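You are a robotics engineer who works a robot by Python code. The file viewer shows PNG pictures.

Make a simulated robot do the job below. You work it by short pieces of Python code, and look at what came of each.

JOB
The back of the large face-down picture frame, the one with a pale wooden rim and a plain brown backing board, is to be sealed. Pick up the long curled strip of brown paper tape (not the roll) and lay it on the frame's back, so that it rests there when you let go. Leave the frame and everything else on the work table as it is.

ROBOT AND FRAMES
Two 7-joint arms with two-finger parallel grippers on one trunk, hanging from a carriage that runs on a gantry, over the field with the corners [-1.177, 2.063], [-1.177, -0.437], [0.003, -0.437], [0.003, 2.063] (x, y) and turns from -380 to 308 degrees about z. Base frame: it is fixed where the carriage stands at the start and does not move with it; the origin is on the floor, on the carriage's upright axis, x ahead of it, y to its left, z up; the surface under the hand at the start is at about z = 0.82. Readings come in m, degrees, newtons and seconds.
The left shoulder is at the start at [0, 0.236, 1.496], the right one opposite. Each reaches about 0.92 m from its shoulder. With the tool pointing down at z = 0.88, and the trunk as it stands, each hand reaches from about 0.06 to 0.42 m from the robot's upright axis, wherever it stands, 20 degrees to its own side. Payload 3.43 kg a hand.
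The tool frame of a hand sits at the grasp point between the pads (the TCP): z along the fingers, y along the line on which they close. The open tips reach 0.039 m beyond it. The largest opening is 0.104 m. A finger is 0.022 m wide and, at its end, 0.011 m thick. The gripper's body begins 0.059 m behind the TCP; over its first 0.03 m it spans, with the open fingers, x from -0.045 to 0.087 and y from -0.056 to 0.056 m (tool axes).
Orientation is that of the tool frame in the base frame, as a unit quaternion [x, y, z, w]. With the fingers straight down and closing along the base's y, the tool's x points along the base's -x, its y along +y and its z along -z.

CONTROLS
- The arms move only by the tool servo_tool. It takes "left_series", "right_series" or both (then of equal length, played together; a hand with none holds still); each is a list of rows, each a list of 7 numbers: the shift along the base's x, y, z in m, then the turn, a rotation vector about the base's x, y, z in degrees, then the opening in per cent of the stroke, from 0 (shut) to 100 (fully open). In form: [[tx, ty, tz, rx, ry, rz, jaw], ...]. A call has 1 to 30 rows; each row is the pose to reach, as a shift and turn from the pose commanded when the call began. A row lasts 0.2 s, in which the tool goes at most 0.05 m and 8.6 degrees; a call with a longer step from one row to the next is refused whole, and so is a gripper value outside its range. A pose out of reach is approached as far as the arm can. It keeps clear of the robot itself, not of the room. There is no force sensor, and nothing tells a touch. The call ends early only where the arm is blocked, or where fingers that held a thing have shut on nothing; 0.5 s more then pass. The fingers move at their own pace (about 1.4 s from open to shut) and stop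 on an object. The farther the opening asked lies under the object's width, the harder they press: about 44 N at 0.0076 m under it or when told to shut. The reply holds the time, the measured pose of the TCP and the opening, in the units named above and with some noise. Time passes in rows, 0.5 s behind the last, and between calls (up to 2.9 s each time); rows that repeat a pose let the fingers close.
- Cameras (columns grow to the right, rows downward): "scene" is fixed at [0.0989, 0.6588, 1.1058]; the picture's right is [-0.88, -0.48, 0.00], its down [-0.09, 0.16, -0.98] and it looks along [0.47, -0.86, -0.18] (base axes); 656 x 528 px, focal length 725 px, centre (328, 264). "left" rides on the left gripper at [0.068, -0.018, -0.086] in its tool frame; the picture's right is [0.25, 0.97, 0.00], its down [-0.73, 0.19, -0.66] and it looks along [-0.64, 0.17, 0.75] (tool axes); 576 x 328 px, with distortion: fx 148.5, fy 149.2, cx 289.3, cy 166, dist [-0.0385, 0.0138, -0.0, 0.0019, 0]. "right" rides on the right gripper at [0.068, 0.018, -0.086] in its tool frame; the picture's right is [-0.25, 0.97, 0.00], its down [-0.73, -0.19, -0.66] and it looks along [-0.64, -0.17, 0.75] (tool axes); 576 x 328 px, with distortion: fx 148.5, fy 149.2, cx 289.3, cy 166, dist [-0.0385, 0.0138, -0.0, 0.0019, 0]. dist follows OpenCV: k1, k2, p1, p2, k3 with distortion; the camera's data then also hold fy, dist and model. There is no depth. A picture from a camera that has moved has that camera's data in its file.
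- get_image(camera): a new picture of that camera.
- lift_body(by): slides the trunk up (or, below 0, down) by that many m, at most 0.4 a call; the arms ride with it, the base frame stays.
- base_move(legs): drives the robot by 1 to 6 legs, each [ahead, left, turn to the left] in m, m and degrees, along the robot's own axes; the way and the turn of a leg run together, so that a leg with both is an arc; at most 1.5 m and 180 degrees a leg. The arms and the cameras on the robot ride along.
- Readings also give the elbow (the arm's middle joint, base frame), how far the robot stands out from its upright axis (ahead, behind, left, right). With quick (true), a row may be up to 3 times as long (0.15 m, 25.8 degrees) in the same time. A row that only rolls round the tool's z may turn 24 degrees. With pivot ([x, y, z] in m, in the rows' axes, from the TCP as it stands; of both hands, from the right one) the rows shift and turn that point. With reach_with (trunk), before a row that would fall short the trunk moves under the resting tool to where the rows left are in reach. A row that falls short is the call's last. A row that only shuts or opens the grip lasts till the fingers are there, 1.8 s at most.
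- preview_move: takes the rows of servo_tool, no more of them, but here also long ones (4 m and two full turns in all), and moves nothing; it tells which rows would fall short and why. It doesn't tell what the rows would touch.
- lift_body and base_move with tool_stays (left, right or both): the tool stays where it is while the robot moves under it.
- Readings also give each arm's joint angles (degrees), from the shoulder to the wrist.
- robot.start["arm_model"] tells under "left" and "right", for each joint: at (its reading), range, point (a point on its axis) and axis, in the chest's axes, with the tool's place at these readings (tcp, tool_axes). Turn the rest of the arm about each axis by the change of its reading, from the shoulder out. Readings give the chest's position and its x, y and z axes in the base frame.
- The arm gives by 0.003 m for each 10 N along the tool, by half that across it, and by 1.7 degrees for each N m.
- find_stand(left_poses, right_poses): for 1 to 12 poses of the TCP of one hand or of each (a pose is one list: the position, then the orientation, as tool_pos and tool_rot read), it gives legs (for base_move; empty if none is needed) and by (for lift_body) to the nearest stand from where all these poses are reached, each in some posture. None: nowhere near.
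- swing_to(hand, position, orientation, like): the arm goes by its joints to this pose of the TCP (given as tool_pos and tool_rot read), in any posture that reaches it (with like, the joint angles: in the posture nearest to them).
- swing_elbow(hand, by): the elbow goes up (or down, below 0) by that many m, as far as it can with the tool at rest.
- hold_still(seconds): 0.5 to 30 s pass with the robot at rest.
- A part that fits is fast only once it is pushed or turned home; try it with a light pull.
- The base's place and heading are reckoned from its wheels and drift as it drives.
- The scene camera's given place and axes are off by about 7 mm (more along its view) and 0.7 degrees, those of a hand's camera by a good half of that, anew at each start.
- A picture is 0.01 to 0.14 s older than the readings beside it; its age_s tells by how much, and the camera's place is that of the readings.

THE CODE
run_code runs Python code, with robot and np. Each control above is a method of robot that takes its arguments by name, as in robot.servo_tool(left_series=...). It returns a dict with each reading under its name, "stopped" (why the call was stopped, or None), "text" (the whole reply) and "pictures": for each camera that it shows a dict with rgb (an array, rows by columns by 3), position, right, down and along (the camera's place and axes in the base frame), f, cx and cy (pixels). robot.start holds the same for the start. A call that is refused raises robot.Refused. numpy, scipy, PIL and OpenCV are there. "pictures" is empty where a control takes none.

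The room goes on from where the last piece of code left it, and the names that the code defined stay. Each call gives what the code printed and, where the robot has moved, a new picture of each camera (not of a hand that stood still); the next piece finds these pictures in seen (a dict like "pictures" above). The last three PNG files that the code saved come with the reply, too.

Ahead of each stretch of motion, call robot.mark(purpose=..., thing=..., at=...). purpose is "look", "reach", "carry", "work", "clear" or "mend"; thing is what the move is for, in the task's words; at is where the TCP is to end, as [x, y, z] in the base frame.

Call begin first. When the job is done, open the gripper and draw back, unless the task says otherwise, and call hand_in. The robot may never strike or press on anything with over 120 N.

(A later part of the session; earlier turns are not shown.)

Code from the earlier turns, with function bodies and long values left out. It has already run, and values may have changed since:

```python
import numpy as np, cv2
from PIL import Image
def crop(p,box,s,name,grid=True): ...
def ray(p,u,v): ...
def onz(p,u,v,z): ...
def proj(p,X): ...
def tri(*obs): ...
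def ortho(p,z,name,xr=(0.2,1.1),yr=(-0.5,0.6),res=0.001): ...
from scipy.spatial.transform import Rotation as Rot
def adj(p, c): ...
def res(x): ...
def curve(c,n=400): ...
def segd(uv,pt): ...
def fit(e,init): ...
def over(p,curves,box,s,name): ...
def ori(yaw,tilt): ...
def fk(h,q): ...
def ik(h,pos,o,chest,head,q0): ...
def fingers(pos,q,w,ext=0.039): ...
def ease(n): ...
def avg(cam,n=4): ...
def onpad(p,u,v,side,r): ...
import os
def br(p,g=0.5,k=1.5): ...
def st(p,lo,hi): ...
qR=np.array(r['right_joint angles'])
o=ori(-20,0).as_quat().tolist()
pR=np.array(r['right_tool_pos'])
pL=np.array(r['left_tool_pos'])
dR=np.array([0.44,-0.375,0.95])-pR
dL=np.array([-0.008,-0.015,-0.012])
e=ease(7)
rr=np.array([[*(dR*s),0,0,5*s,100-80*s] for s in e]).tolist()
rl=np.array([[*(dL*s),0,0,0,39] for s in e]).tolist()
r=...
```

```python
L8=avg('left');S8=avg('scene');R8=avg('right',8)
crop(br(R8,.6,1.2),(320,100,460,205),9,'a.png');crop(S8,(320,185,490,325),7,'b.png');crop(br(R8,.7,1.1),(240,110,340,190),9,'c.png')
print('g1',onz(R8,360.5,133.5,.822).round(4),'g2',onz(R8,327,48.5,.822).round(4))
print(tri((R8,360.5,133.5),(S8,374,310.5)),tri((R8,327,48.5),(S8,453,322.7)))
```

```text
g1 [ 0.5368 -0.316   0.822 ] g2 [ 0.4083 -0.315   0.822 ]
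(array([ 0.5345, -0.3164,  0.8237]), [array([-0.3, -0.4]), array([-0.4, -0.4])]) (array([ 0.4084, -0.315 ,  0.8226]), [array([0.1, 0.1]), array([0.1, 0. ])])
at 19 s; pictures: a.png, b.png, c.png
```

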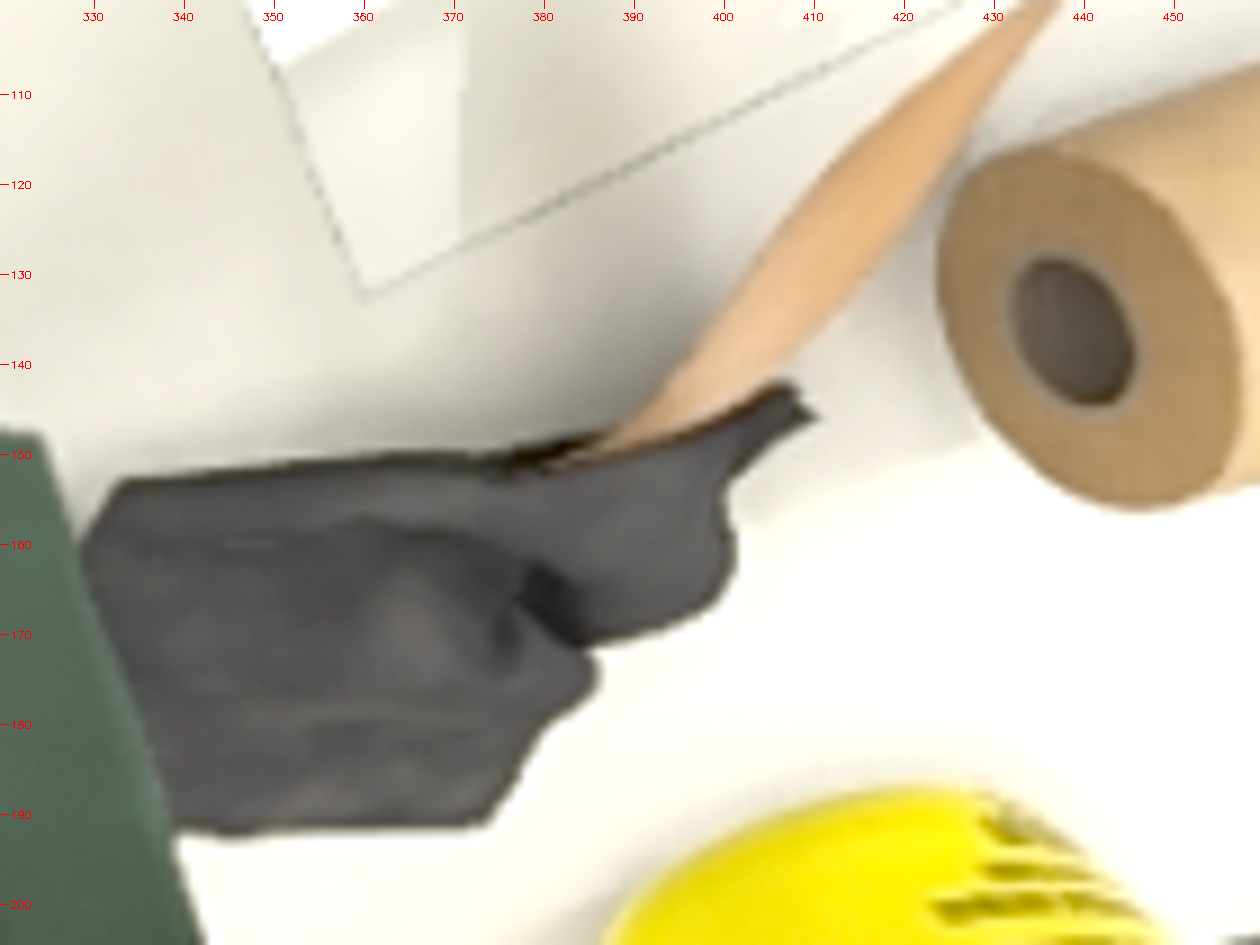

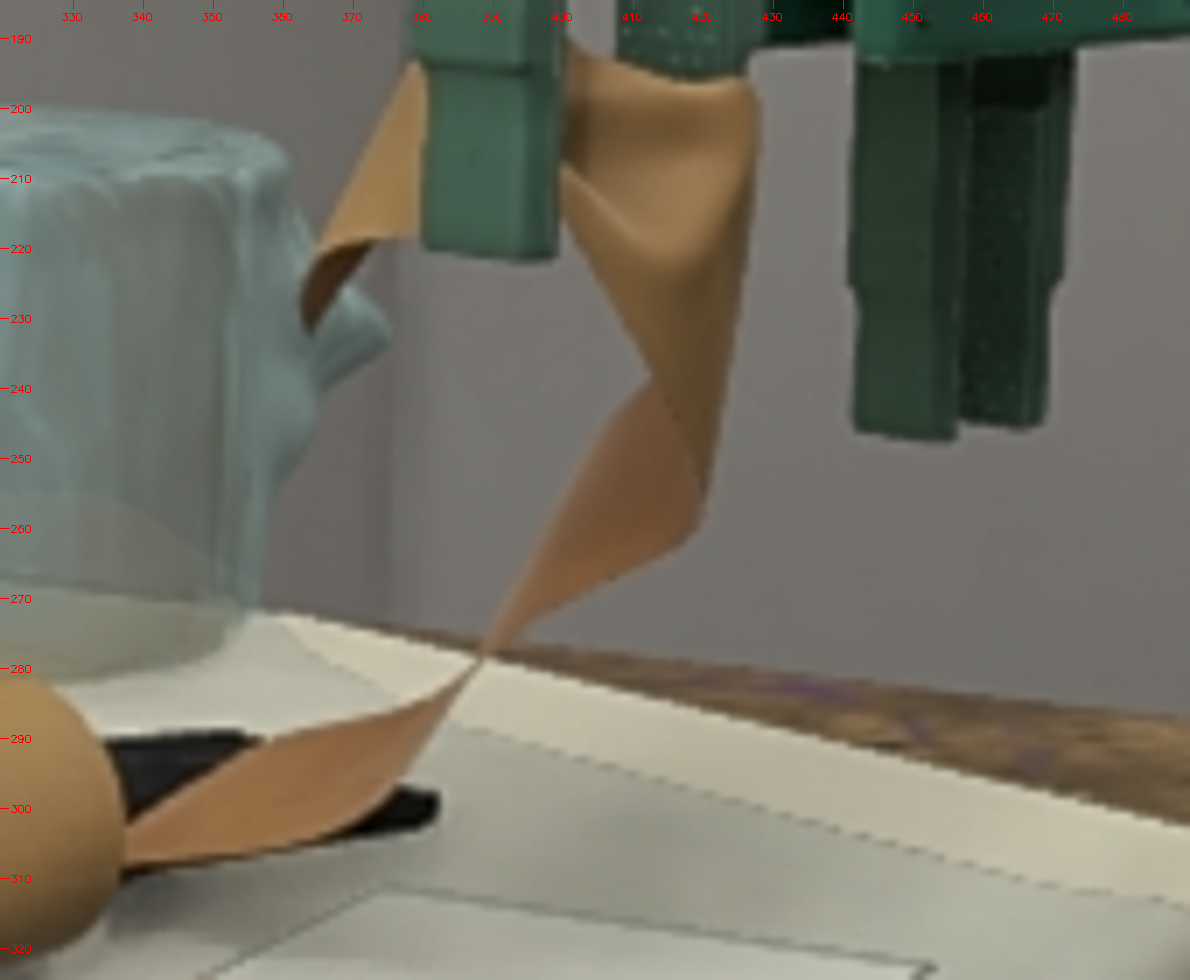

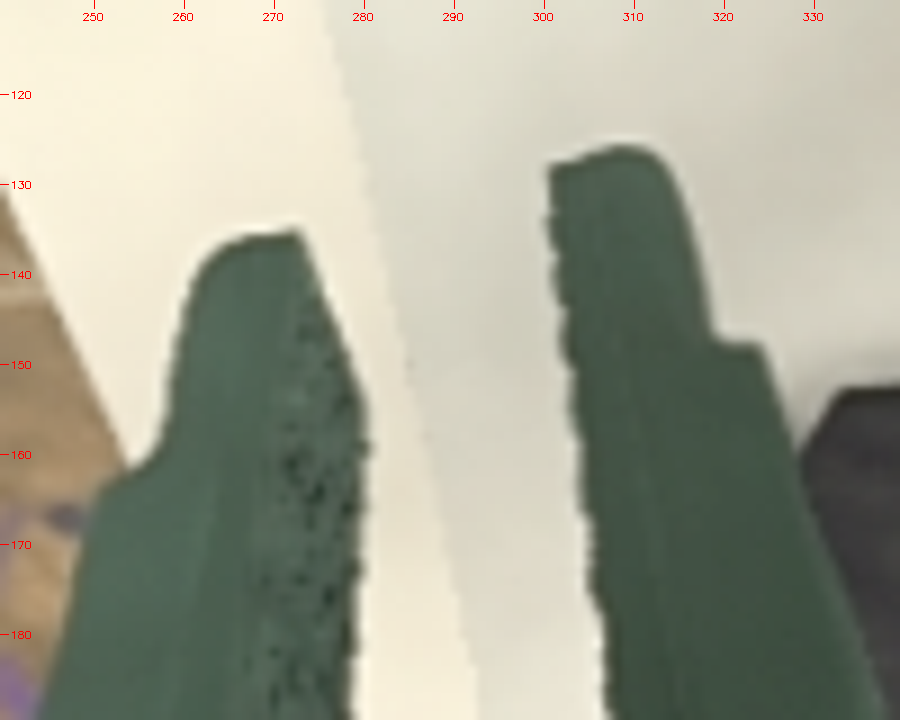

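```python
a=tri((R8,300.5,127.7),(S8,456.3,247.3));b=tri((R8,273,135),(S8,467,245.7));print(a,b)
oR=Rot.from_quat(r['right_tool_rot'])
print(oR.inv().apply(a[0]-r['right_tool_pos']),oR.inv().apply(b[0]-r['right_tool_pos']))
ims=[]
for p in(R8,L8):
    ortho(br(p,.6,1.1),0.83,'t.png',xr=(0.48,0.74),yr=(-0.46,-0.18),res=0.0004);ims.append(np.array(Image.open('t.png')))
os.remove('t.png')
Image.fromarray(np.hstack(ims)).save('a.png')
crop(br(L8,.6,1.2),(170,115,260,200),11,'b.png')
```

```text
(array([ 0.4264, -0.3679,  0.9235]), [array([-0.1, -0.1]), array([-0.1, -0. ])]) (array([ 0.4179, -0.3899,  0.9239]), [array([-1.1, -1. ]), array([-0.7, -0.3])])
[0.01022689 0.01123274 0.0235418 ] [ 0.01105314 -0.01233819  0.0231691 ]
at 19 s; pictures: a.png, b.png
```

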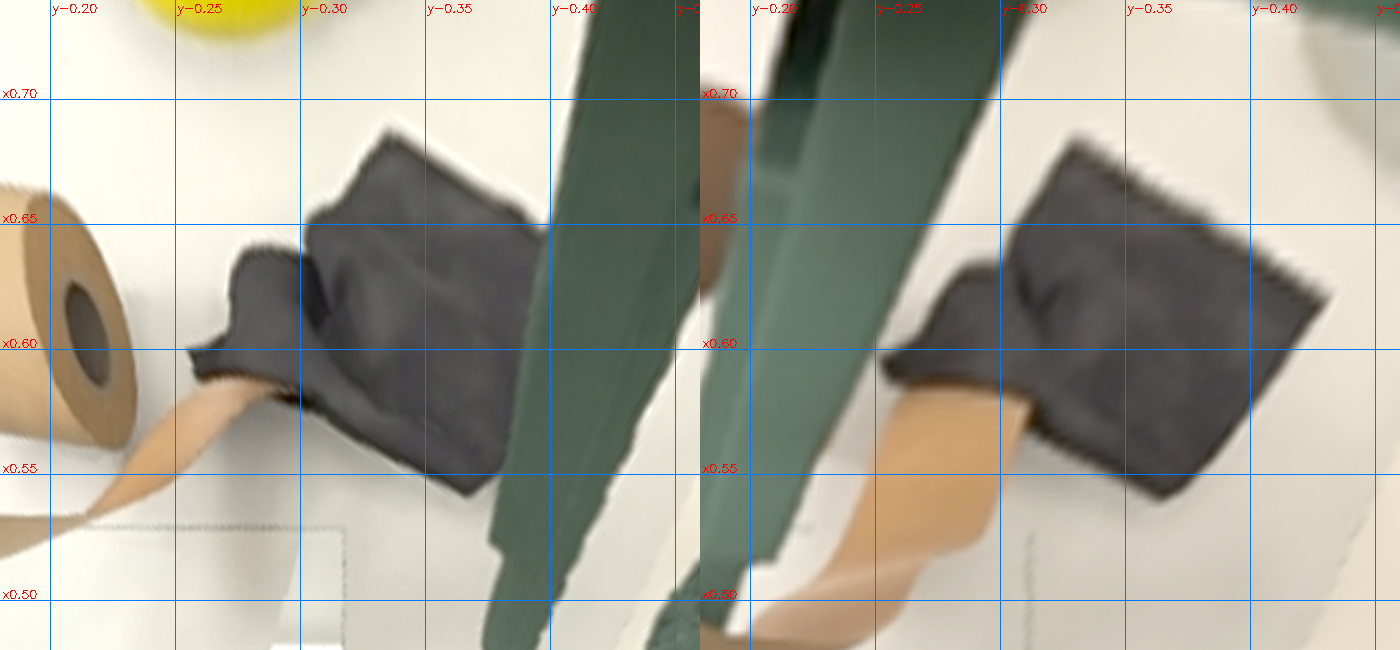

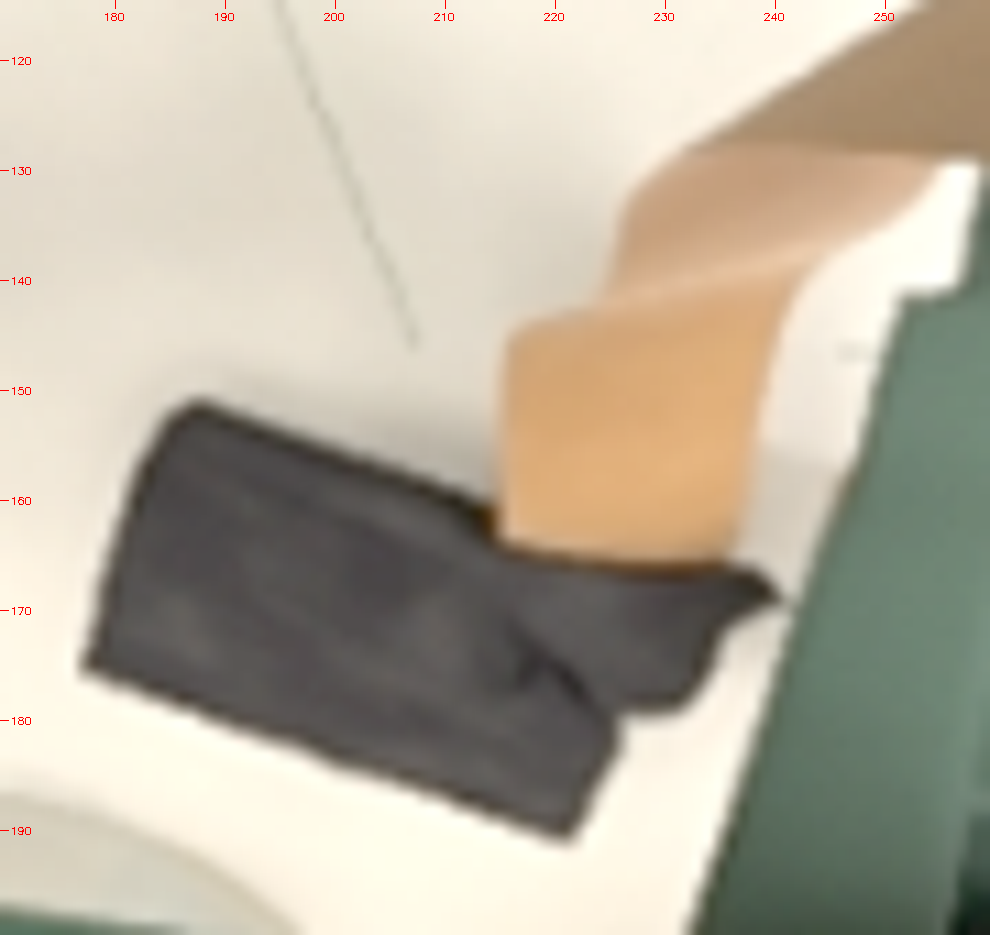

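```python
pR=np.array(r['right_tool_pos'])
def bez(pts,e):
    from scipy.special import comb
    pts=np.array(pts,float);n=len(pts)-1
    return sum(comb(n,i)*((1-e)**(n-i)*e**i)[:,None]*pts[i] for i in range(n+1))
tg=np.array([0.610,-0.315,0.878])
path=bez([pR,[0.60,-0.345,0.955],tg],ease(9))-pR
rr=[[*map(float,p),0,0,0,20] for p in path]
print(robot.preview_move(right_series=rr)['text'])
robot.mark(purpose='mend',thing='black cloth snagged on the tape strip',at=[0.610,-0.315,0.845])
r=robot.servo_tool(right_series=rr);print(r['text'])
L9=avg('left');S9=avg('scene');R9=avg('right',6)
crop(br(R9,.6,1.2),(160,20,440,230),4,'a.png');crop(S9,(270,200,440,335),7,'b.png')
```

```text
every row is in reach
t: 21.3
left_tool_pos: [0.4127, -0.1208, 1.0215]
left_tool_rot: [0.129, 0.992, -0.001, 0.001]
left_grip_width: 0.0405
left_joint angles: [-47.1, 22.6, 23.9, 63.5, 124.8, 141.6, 148.3]
left_elbow: [0.1225, 0.1056, 1.1441]
right_tool_pos: [0.6091, -0.3156, 0.8762]
right_tool_rot: [0.166, 0.986, -0.001, 0.002]
right_grip_width: 0.0208
right_joint angles: [17.1, 37.7, -12.7, 66.9, 143.4, 112.1, 154.3]
right_elbow: [0.2356, -0.2614, 1.1148]
right joints allow a turn about the tool's z of: [10.0, -320.0]
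trunk travel left (down, up): [-0.388, 0.252]
robot x, y, heading: [0.0007, -0.0001, 8.9]
stands out: [0.617, 0.1, 0.336, 0.468]
chest position: [-0.001, 0.0007, 1.3754]
chest axes: [[0.988, 0.1542, 0.0], [-0.1542, 0.988, 0.0], [0.0, 0.0, 1.0]]
at 21 s; pictures: scene, right, a.png, b.png
```

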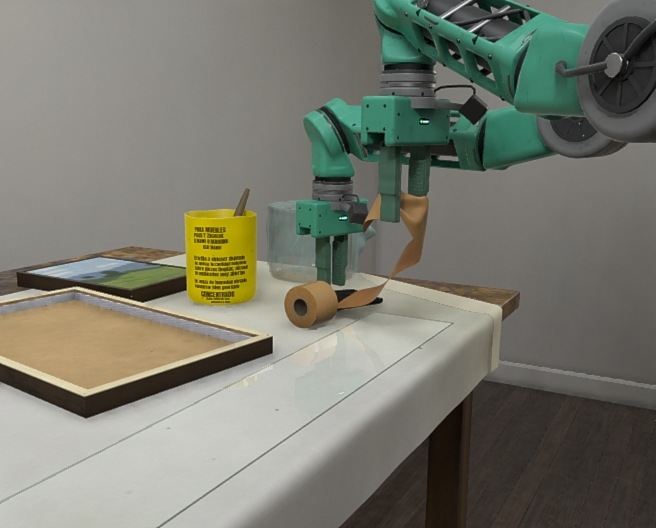

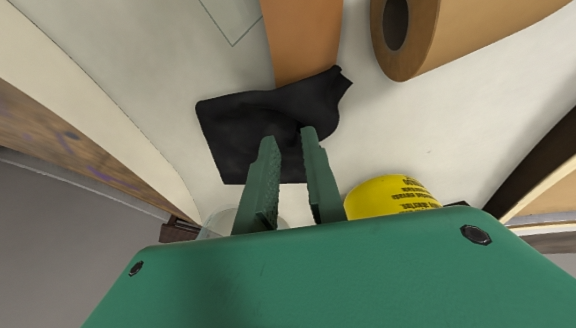

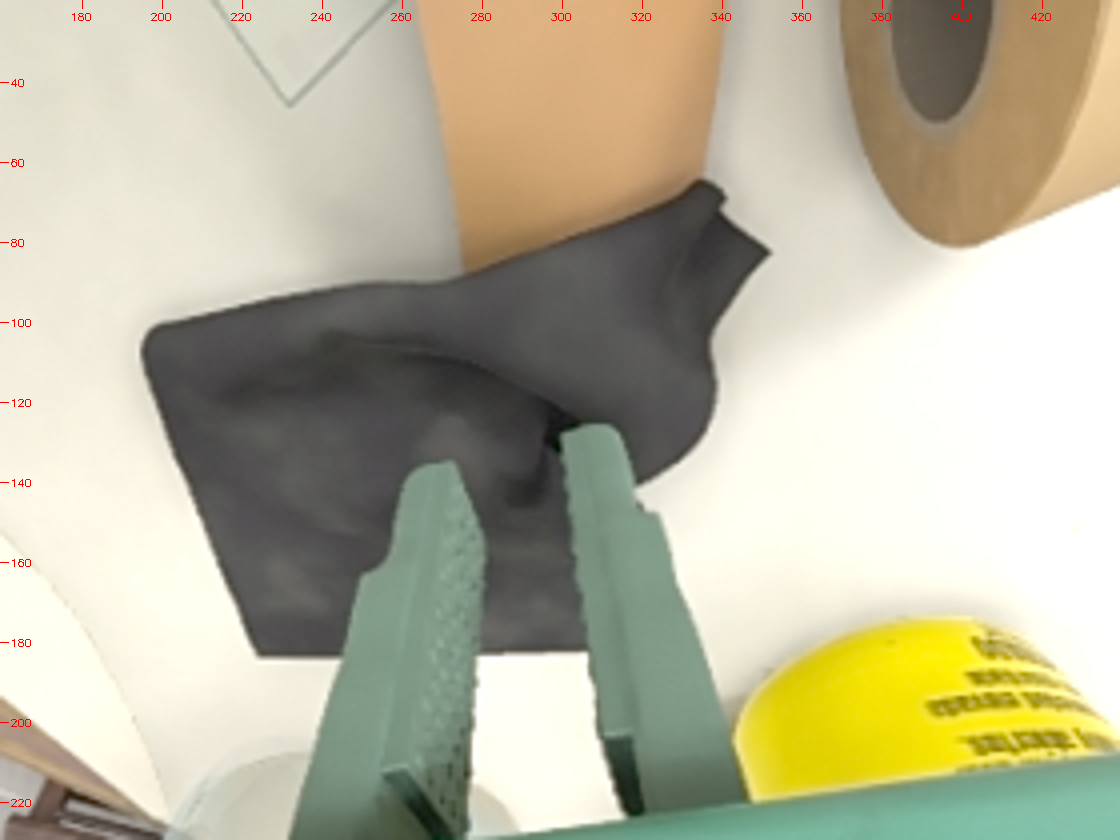

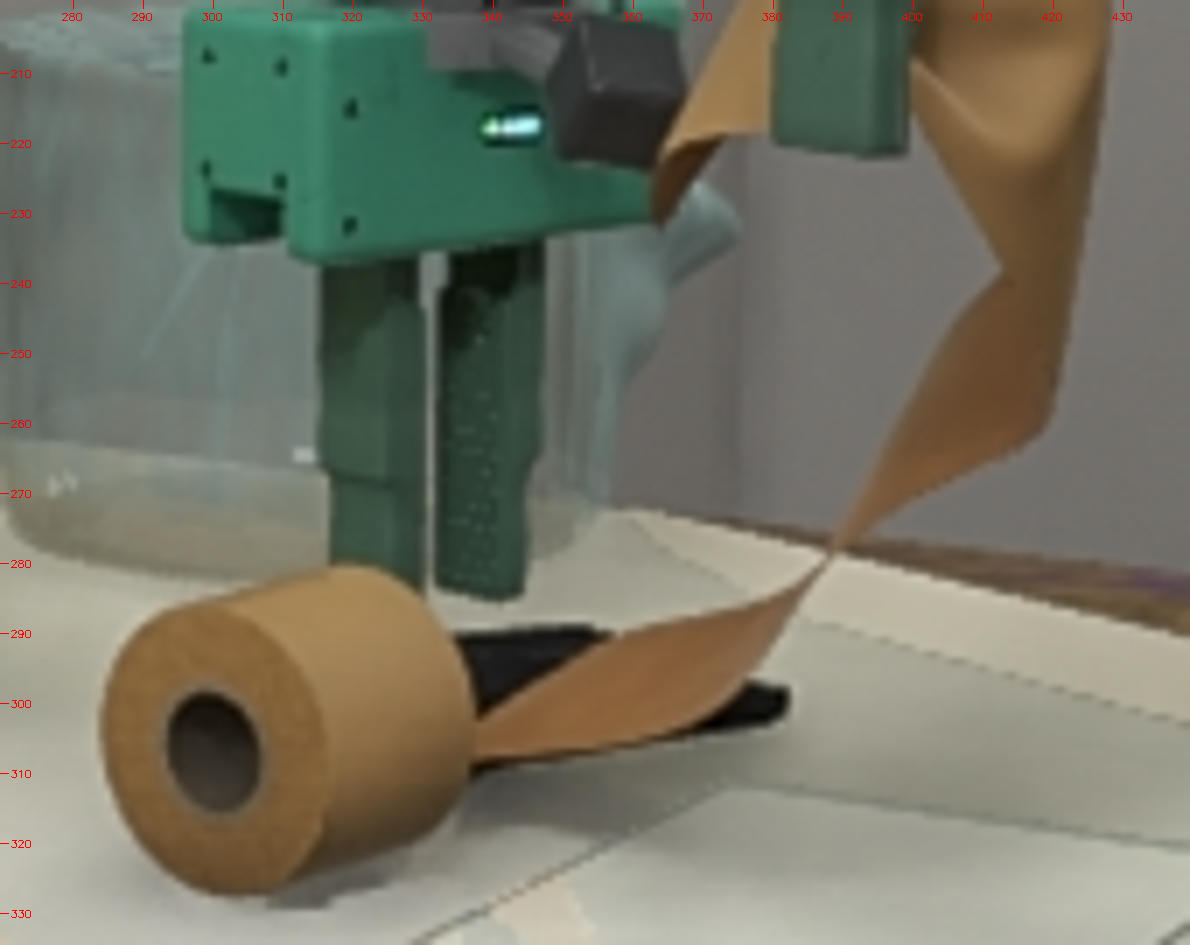

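```python
print(tri((R9,232,45.7),(R8,360,132.8)),tri((R9,232,45.7),(S9,374,311)))
print(tri((R9,352,82.5),(R8,410.5,145.7)))
print(tri((R9,335,64.5),(R8,406.5,142)))
print(tri((R9,224,183.5),(L8,177,175)))
oR=Rot.from_quat(r['right_tool_rot']);pR=np.array(r['right_tool_pos'])
fp=[]
for s in(1,-1):
    q=pR+oR.apply([[.011,s*.0104,0],[.011,s*.0214,0],[-.011,s*.0214,0],[-.011,s*.0104,0],[.011,s*.0104,0]]);q[:,2]=.828;fp.append(q)
over(br(R9,.6,1.2),fp,(160,20,440,230),4,'a.png')
```

```text
(array([ 0.5335, -0.3161,  0.8238]), [array([-0.3,  0.8]), array([ 0.2, -0.3])]) (array([ 0.5333, -0.3158,  0.8227]), [array([0.3, 0.2]), array([ 0.1, -0. ])])
(array([ 0.606 , -0.2515,  0.8243]), [array([-0.4,  0.4]), array([ 0.2, -0.1])])
(array([ 0.5841, -0.26  ,  0.8335]), [array([-0.7,  0.8]), array([ 0.4, -0.3])])
(array([ 0.6336, -0.4474,  0.8156]), [array([ 0.5, -0.8]), array([-0.4,  0.3])])
at 21 s; pictures: a.png
```

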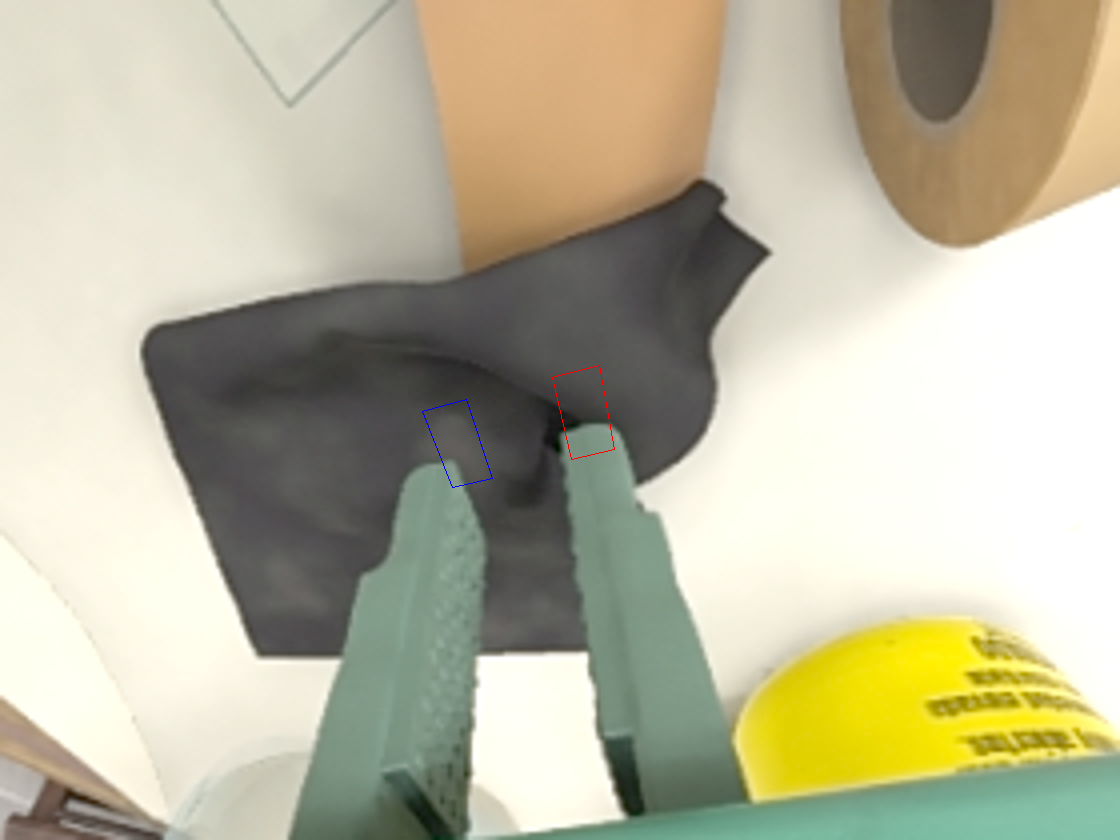

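```python
d=np.array([0,0.003,-0.031])
rr=np.array([[*(d*s),0,0,0,20] for s in [0.3,0.62,0.87,1]]).tolist()
r=robot.servo_tool(right_series=rr);print(r['stopped'],r['right_tool_pos'],r['right_tool_rot'],r['right_grip_width'],r['right_joint angles'])
R10=avg('right');S10=avg('scene')
crop(br(R10,.6,1.2),(160,20,440,230),4,'a.png');crop(S10,(270,200,440,335),7,'b.png')
```

```text
None [0.6103, -0.3126, 0.8469] [0.166, 0.986, -0.001, 0.002] 0.0203 [16.7, 39.3, -14.0, 61.5, 147.0, 104.8, 158.2]
at 23 s; pictures: scene, right, a.png, b.png
```

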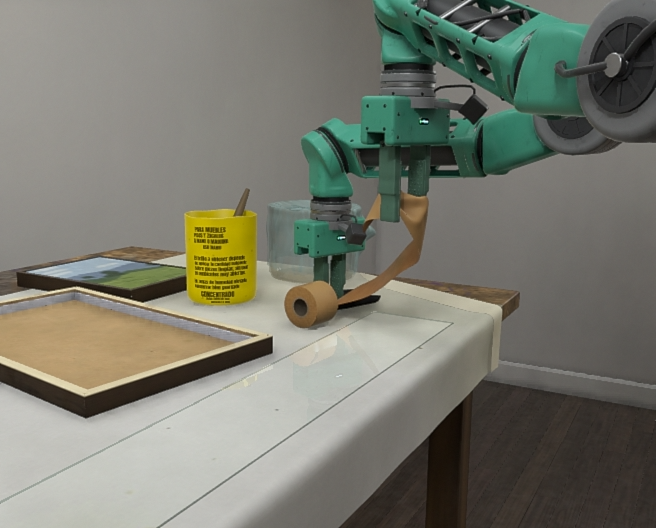

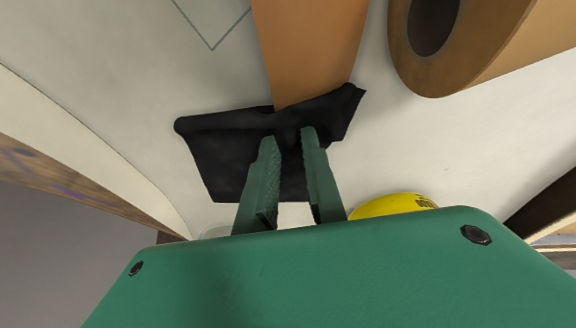

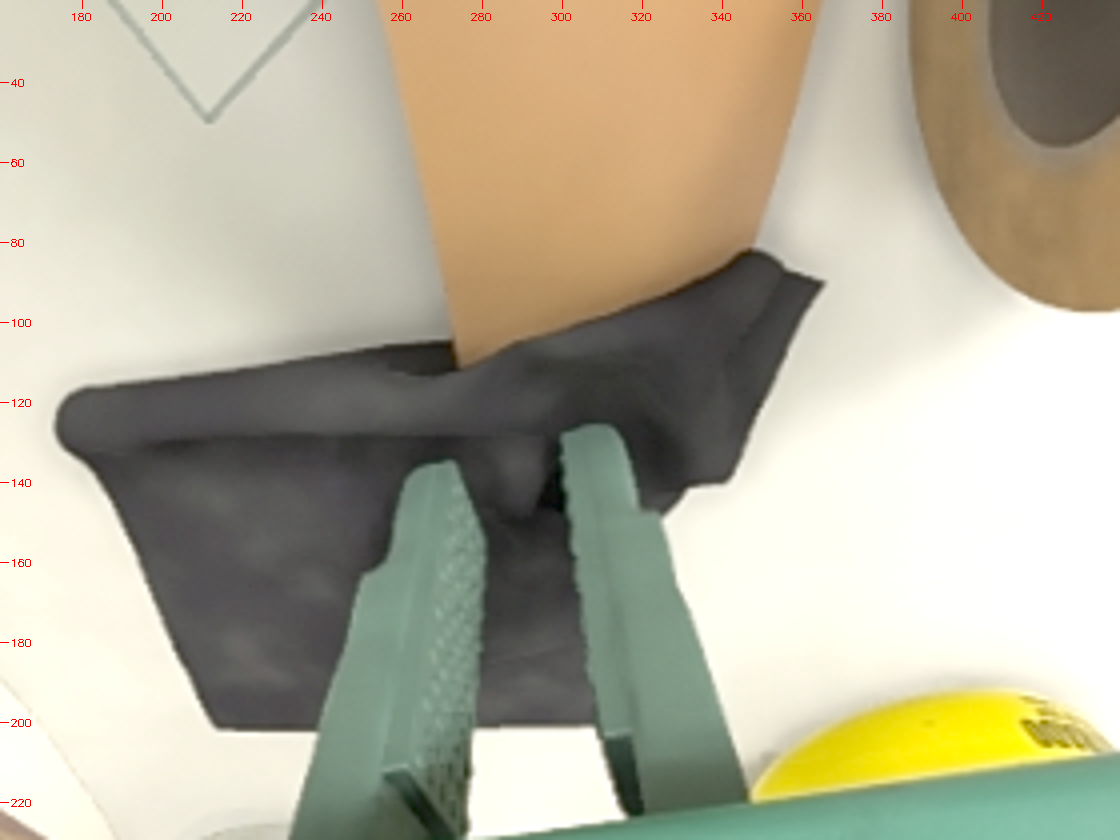

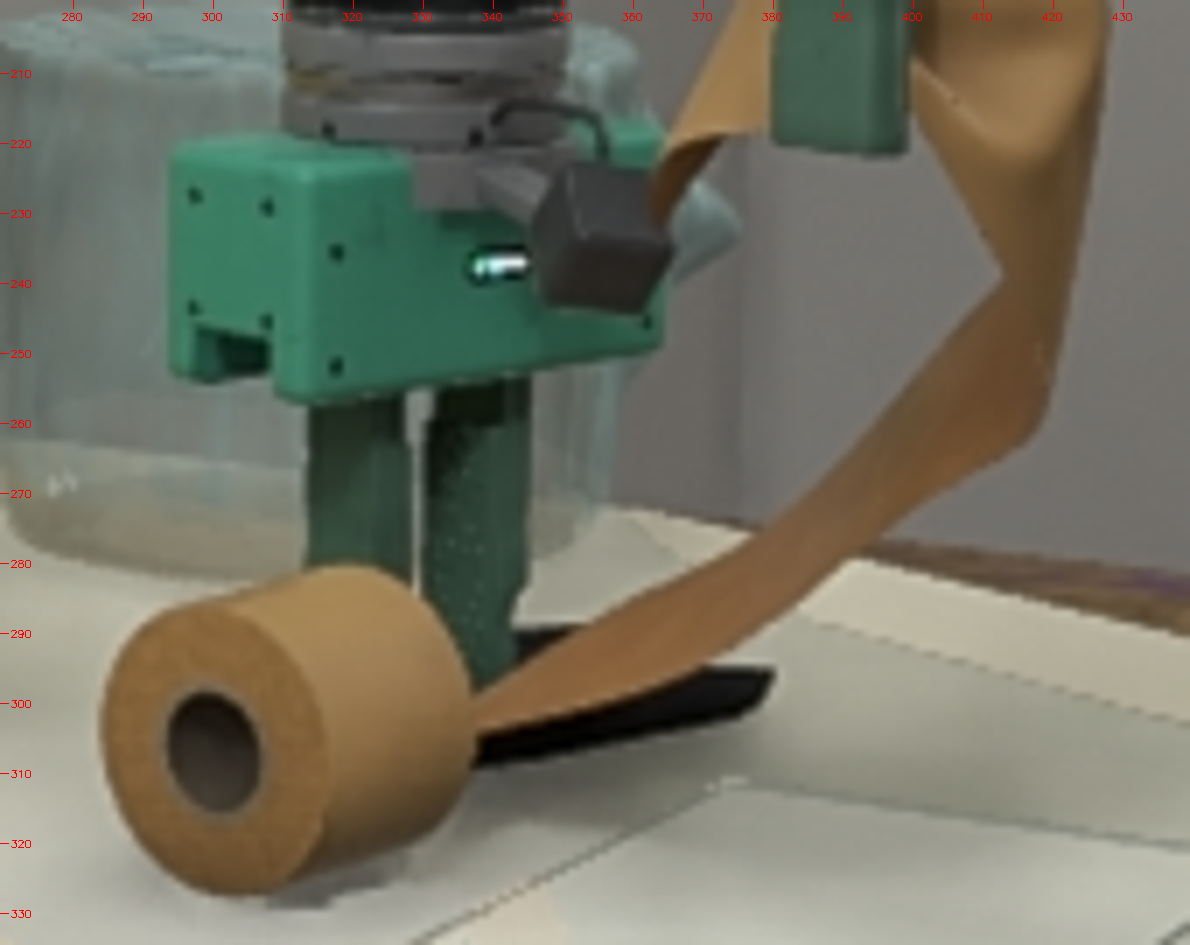

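```python
d=np.array([0.017,-0.026,-0.0005])
robot.mark(purpose='mend',thing='black cloth snagged on the tape strip',at=[0.627,-0.339,0.846])
rr=np.array([[*(d*s),0,0,0,20] for s in ease(6)]).tolist()
r=robot.servo_tool(right_series=rr);print(r['stopped'],r['right_tool_pos'],r['right_tool_rot'],r['right_grip_width'],r['right_joint angles'])
R11=avg('right');S11=avg('scene');L11=avg('left')
crop(br(R11,.6,1.2),(160,20,440,230),4,'a.png');crop(S11,(270,180,440,335),6,'b.png');crop(L11,(150,90,350,220),6,'c.png')
```

```text
None [0.626, -0.3378, 0.8474] [0.166, 0.986, 0.0, 0.001] 0.0209 [19.0, 45.0, -14.5, 53.2, 149.0, 100.6, 157.9]
at 25 s; pictures: scene, right, a.png, b.png, c.png
```

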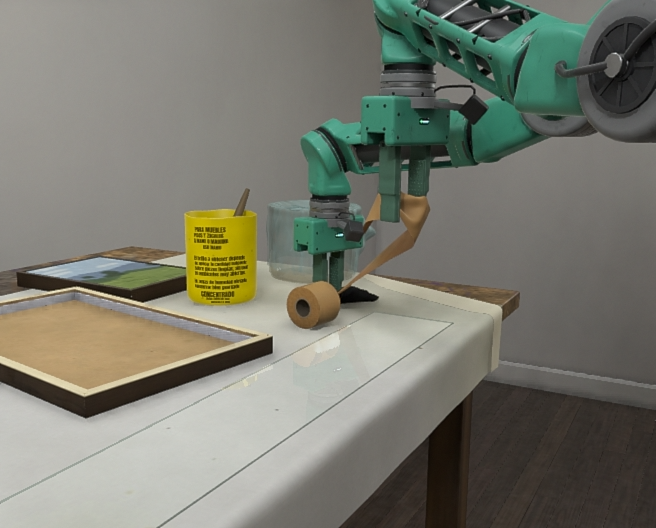

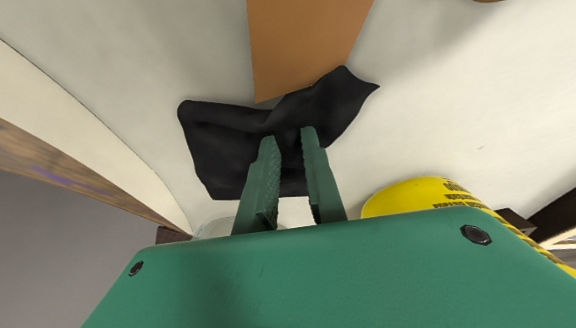

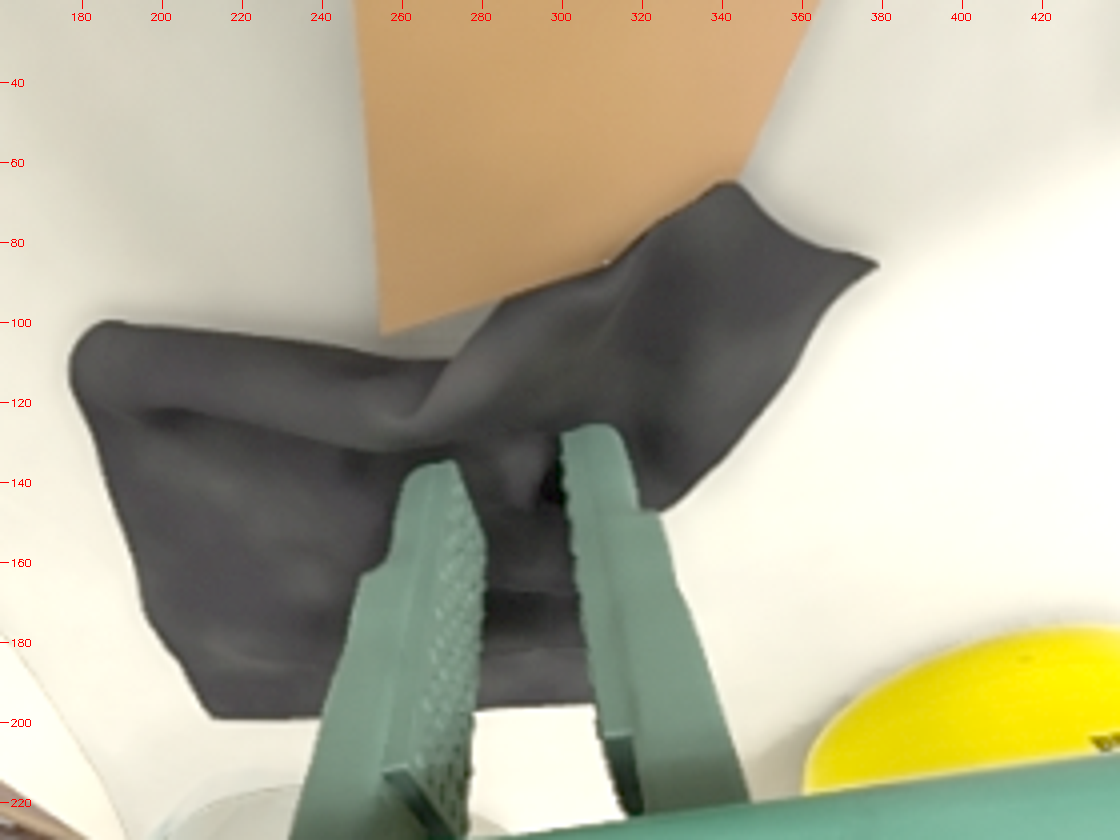

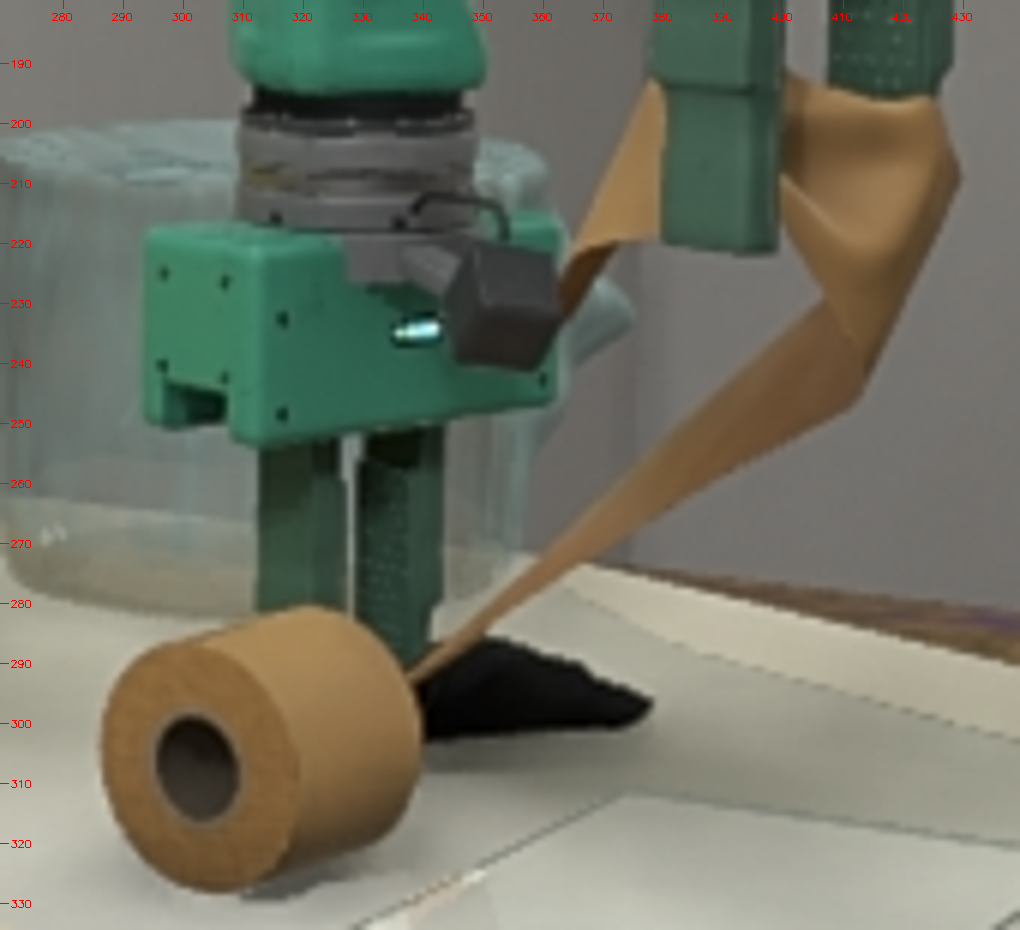

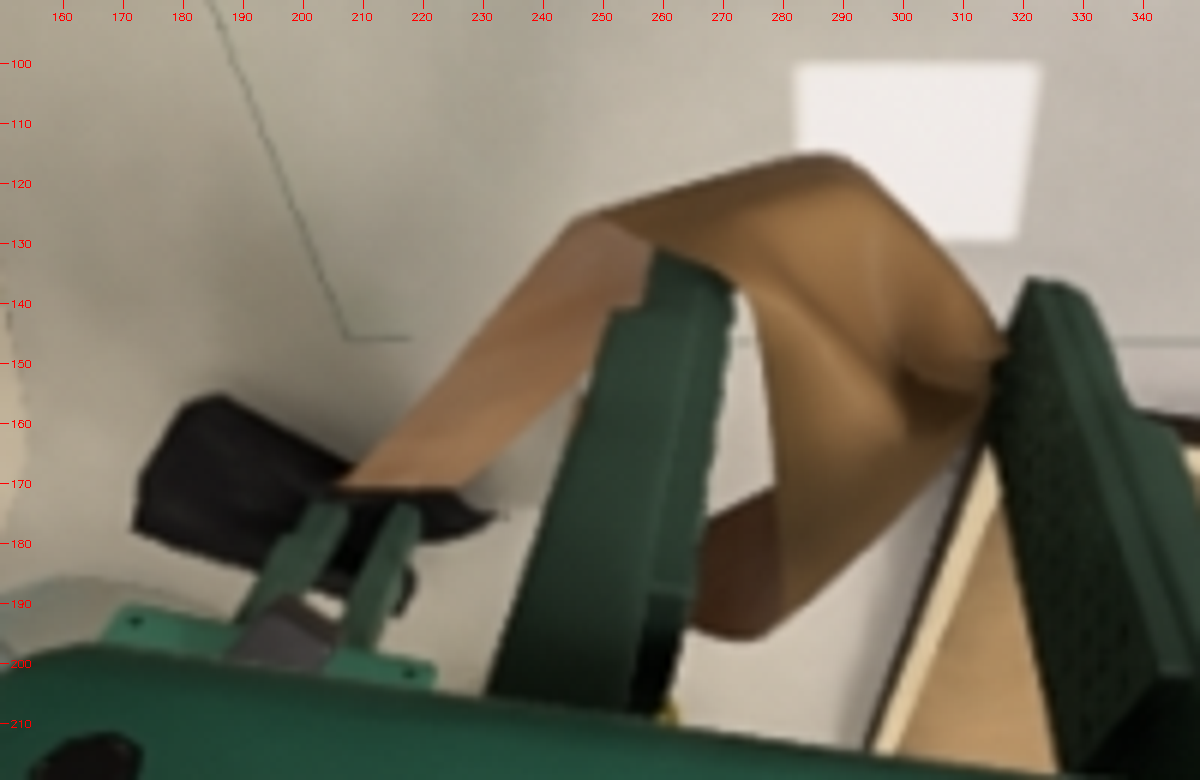

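```python
S12=avg('scene',4)
def dif(a,b):
    A=a['rgb'].astype(float).mean(2);B=b['rgb'].astype(float).mean(2);B*=np.median(A/np.maximum(B,1))
    return np.clip(128+4*(B-A),0,255).astype(np.uint8)
Image.fromarray(dif(S10,S12)).resize((1312,1056)).save('a.png')
Image.fromarray(dif(S11,S12)).resize((1312,1056)).save('b.png')
```

```text
at 25 s; pictures: a.png, b.png
```

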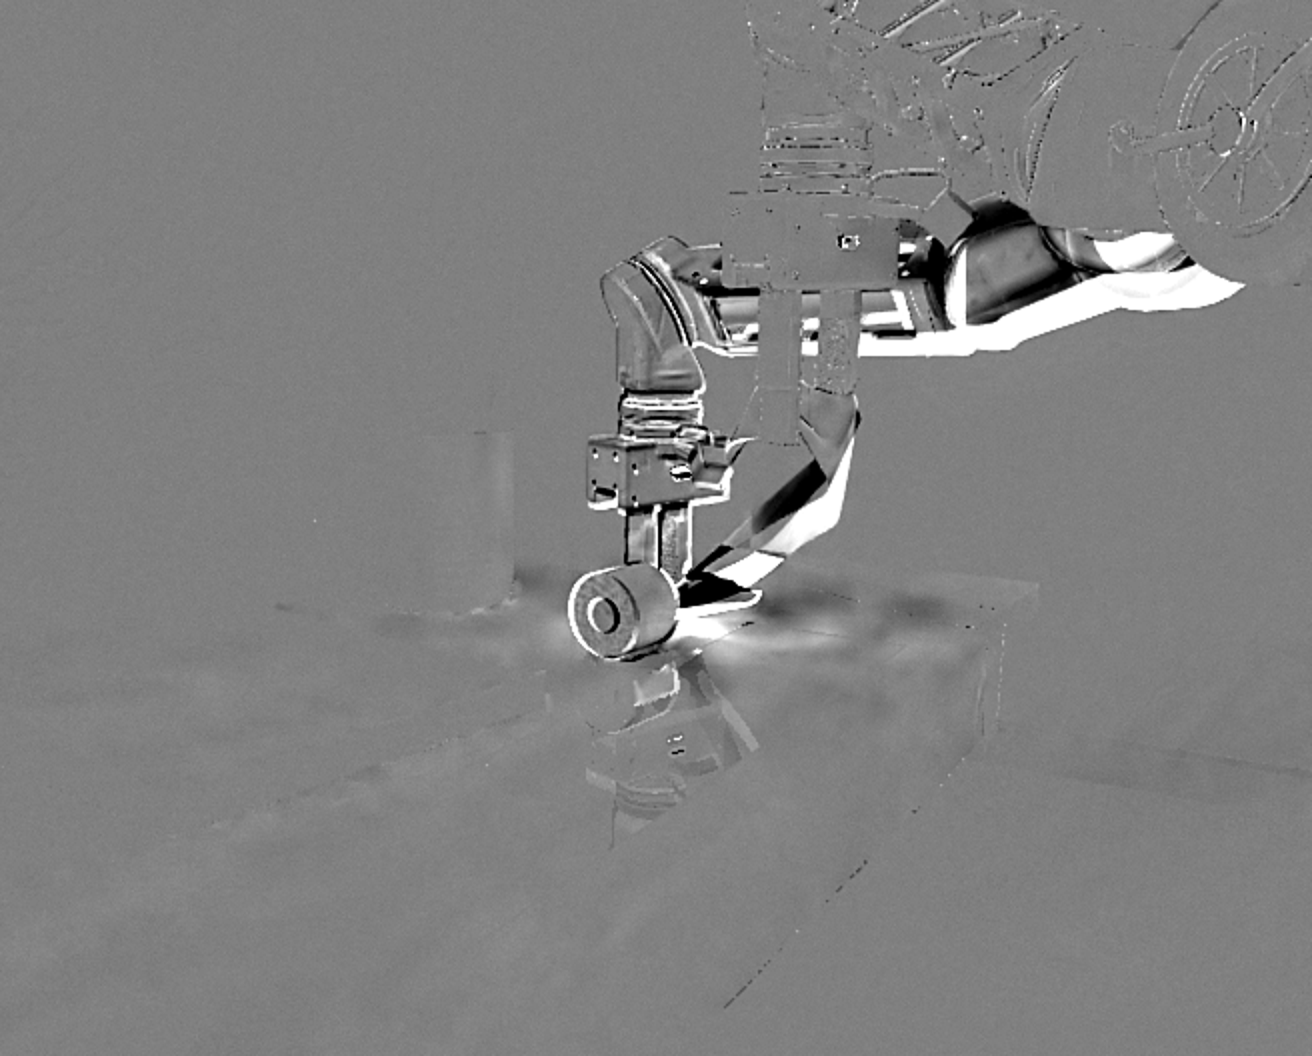

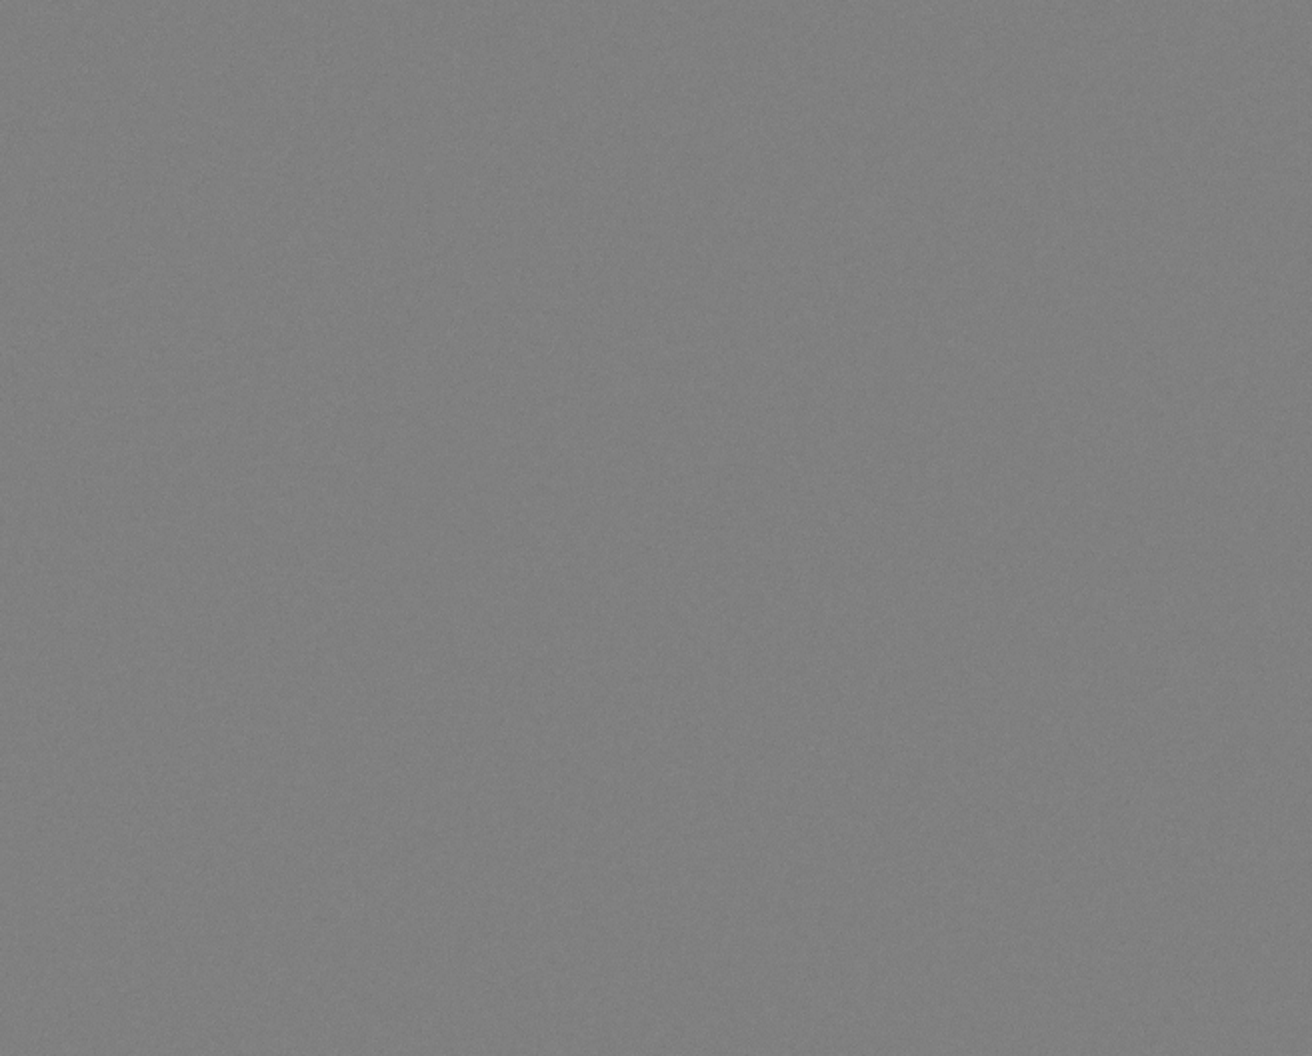

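```python
d=np.array([-0.003,0.003,0.035])
robot.mark(purpose='mend',thing='tape strip, drawn out of the black cloth',at=[0.41,-0.118,1.056])
rl=np.array([[*(d*s),0,0,0,39] for s in ease(6)]).tolist()
print(robot.preview_move(left_series=rl)['text'])
r=robot.servo_tool(left_series=rl);print(r['stopped'],r['left_tool_pos'],r['left_joint angles'],r['right_tool_pos'])
R11=avg('right');S11=avg('scene');L11=avg('left')
crop(br(R11,.6,1.2),(160,0,440,230),4,'a.png');crop(S11,(270,150,440,335),5,'b.png');crop(L11,(150,90,350,220),6,'c.png')
```

```text
every row is in reach
None [0.4092, -0.119, 1.055] [-47.1, 21.3, 29.7, 63.0, 117.9, 150.4, 141.3] [0.626, -0.3375, 0.8474]
at 27 s; pictures: scene, left, a.png, b.png, c.png
```

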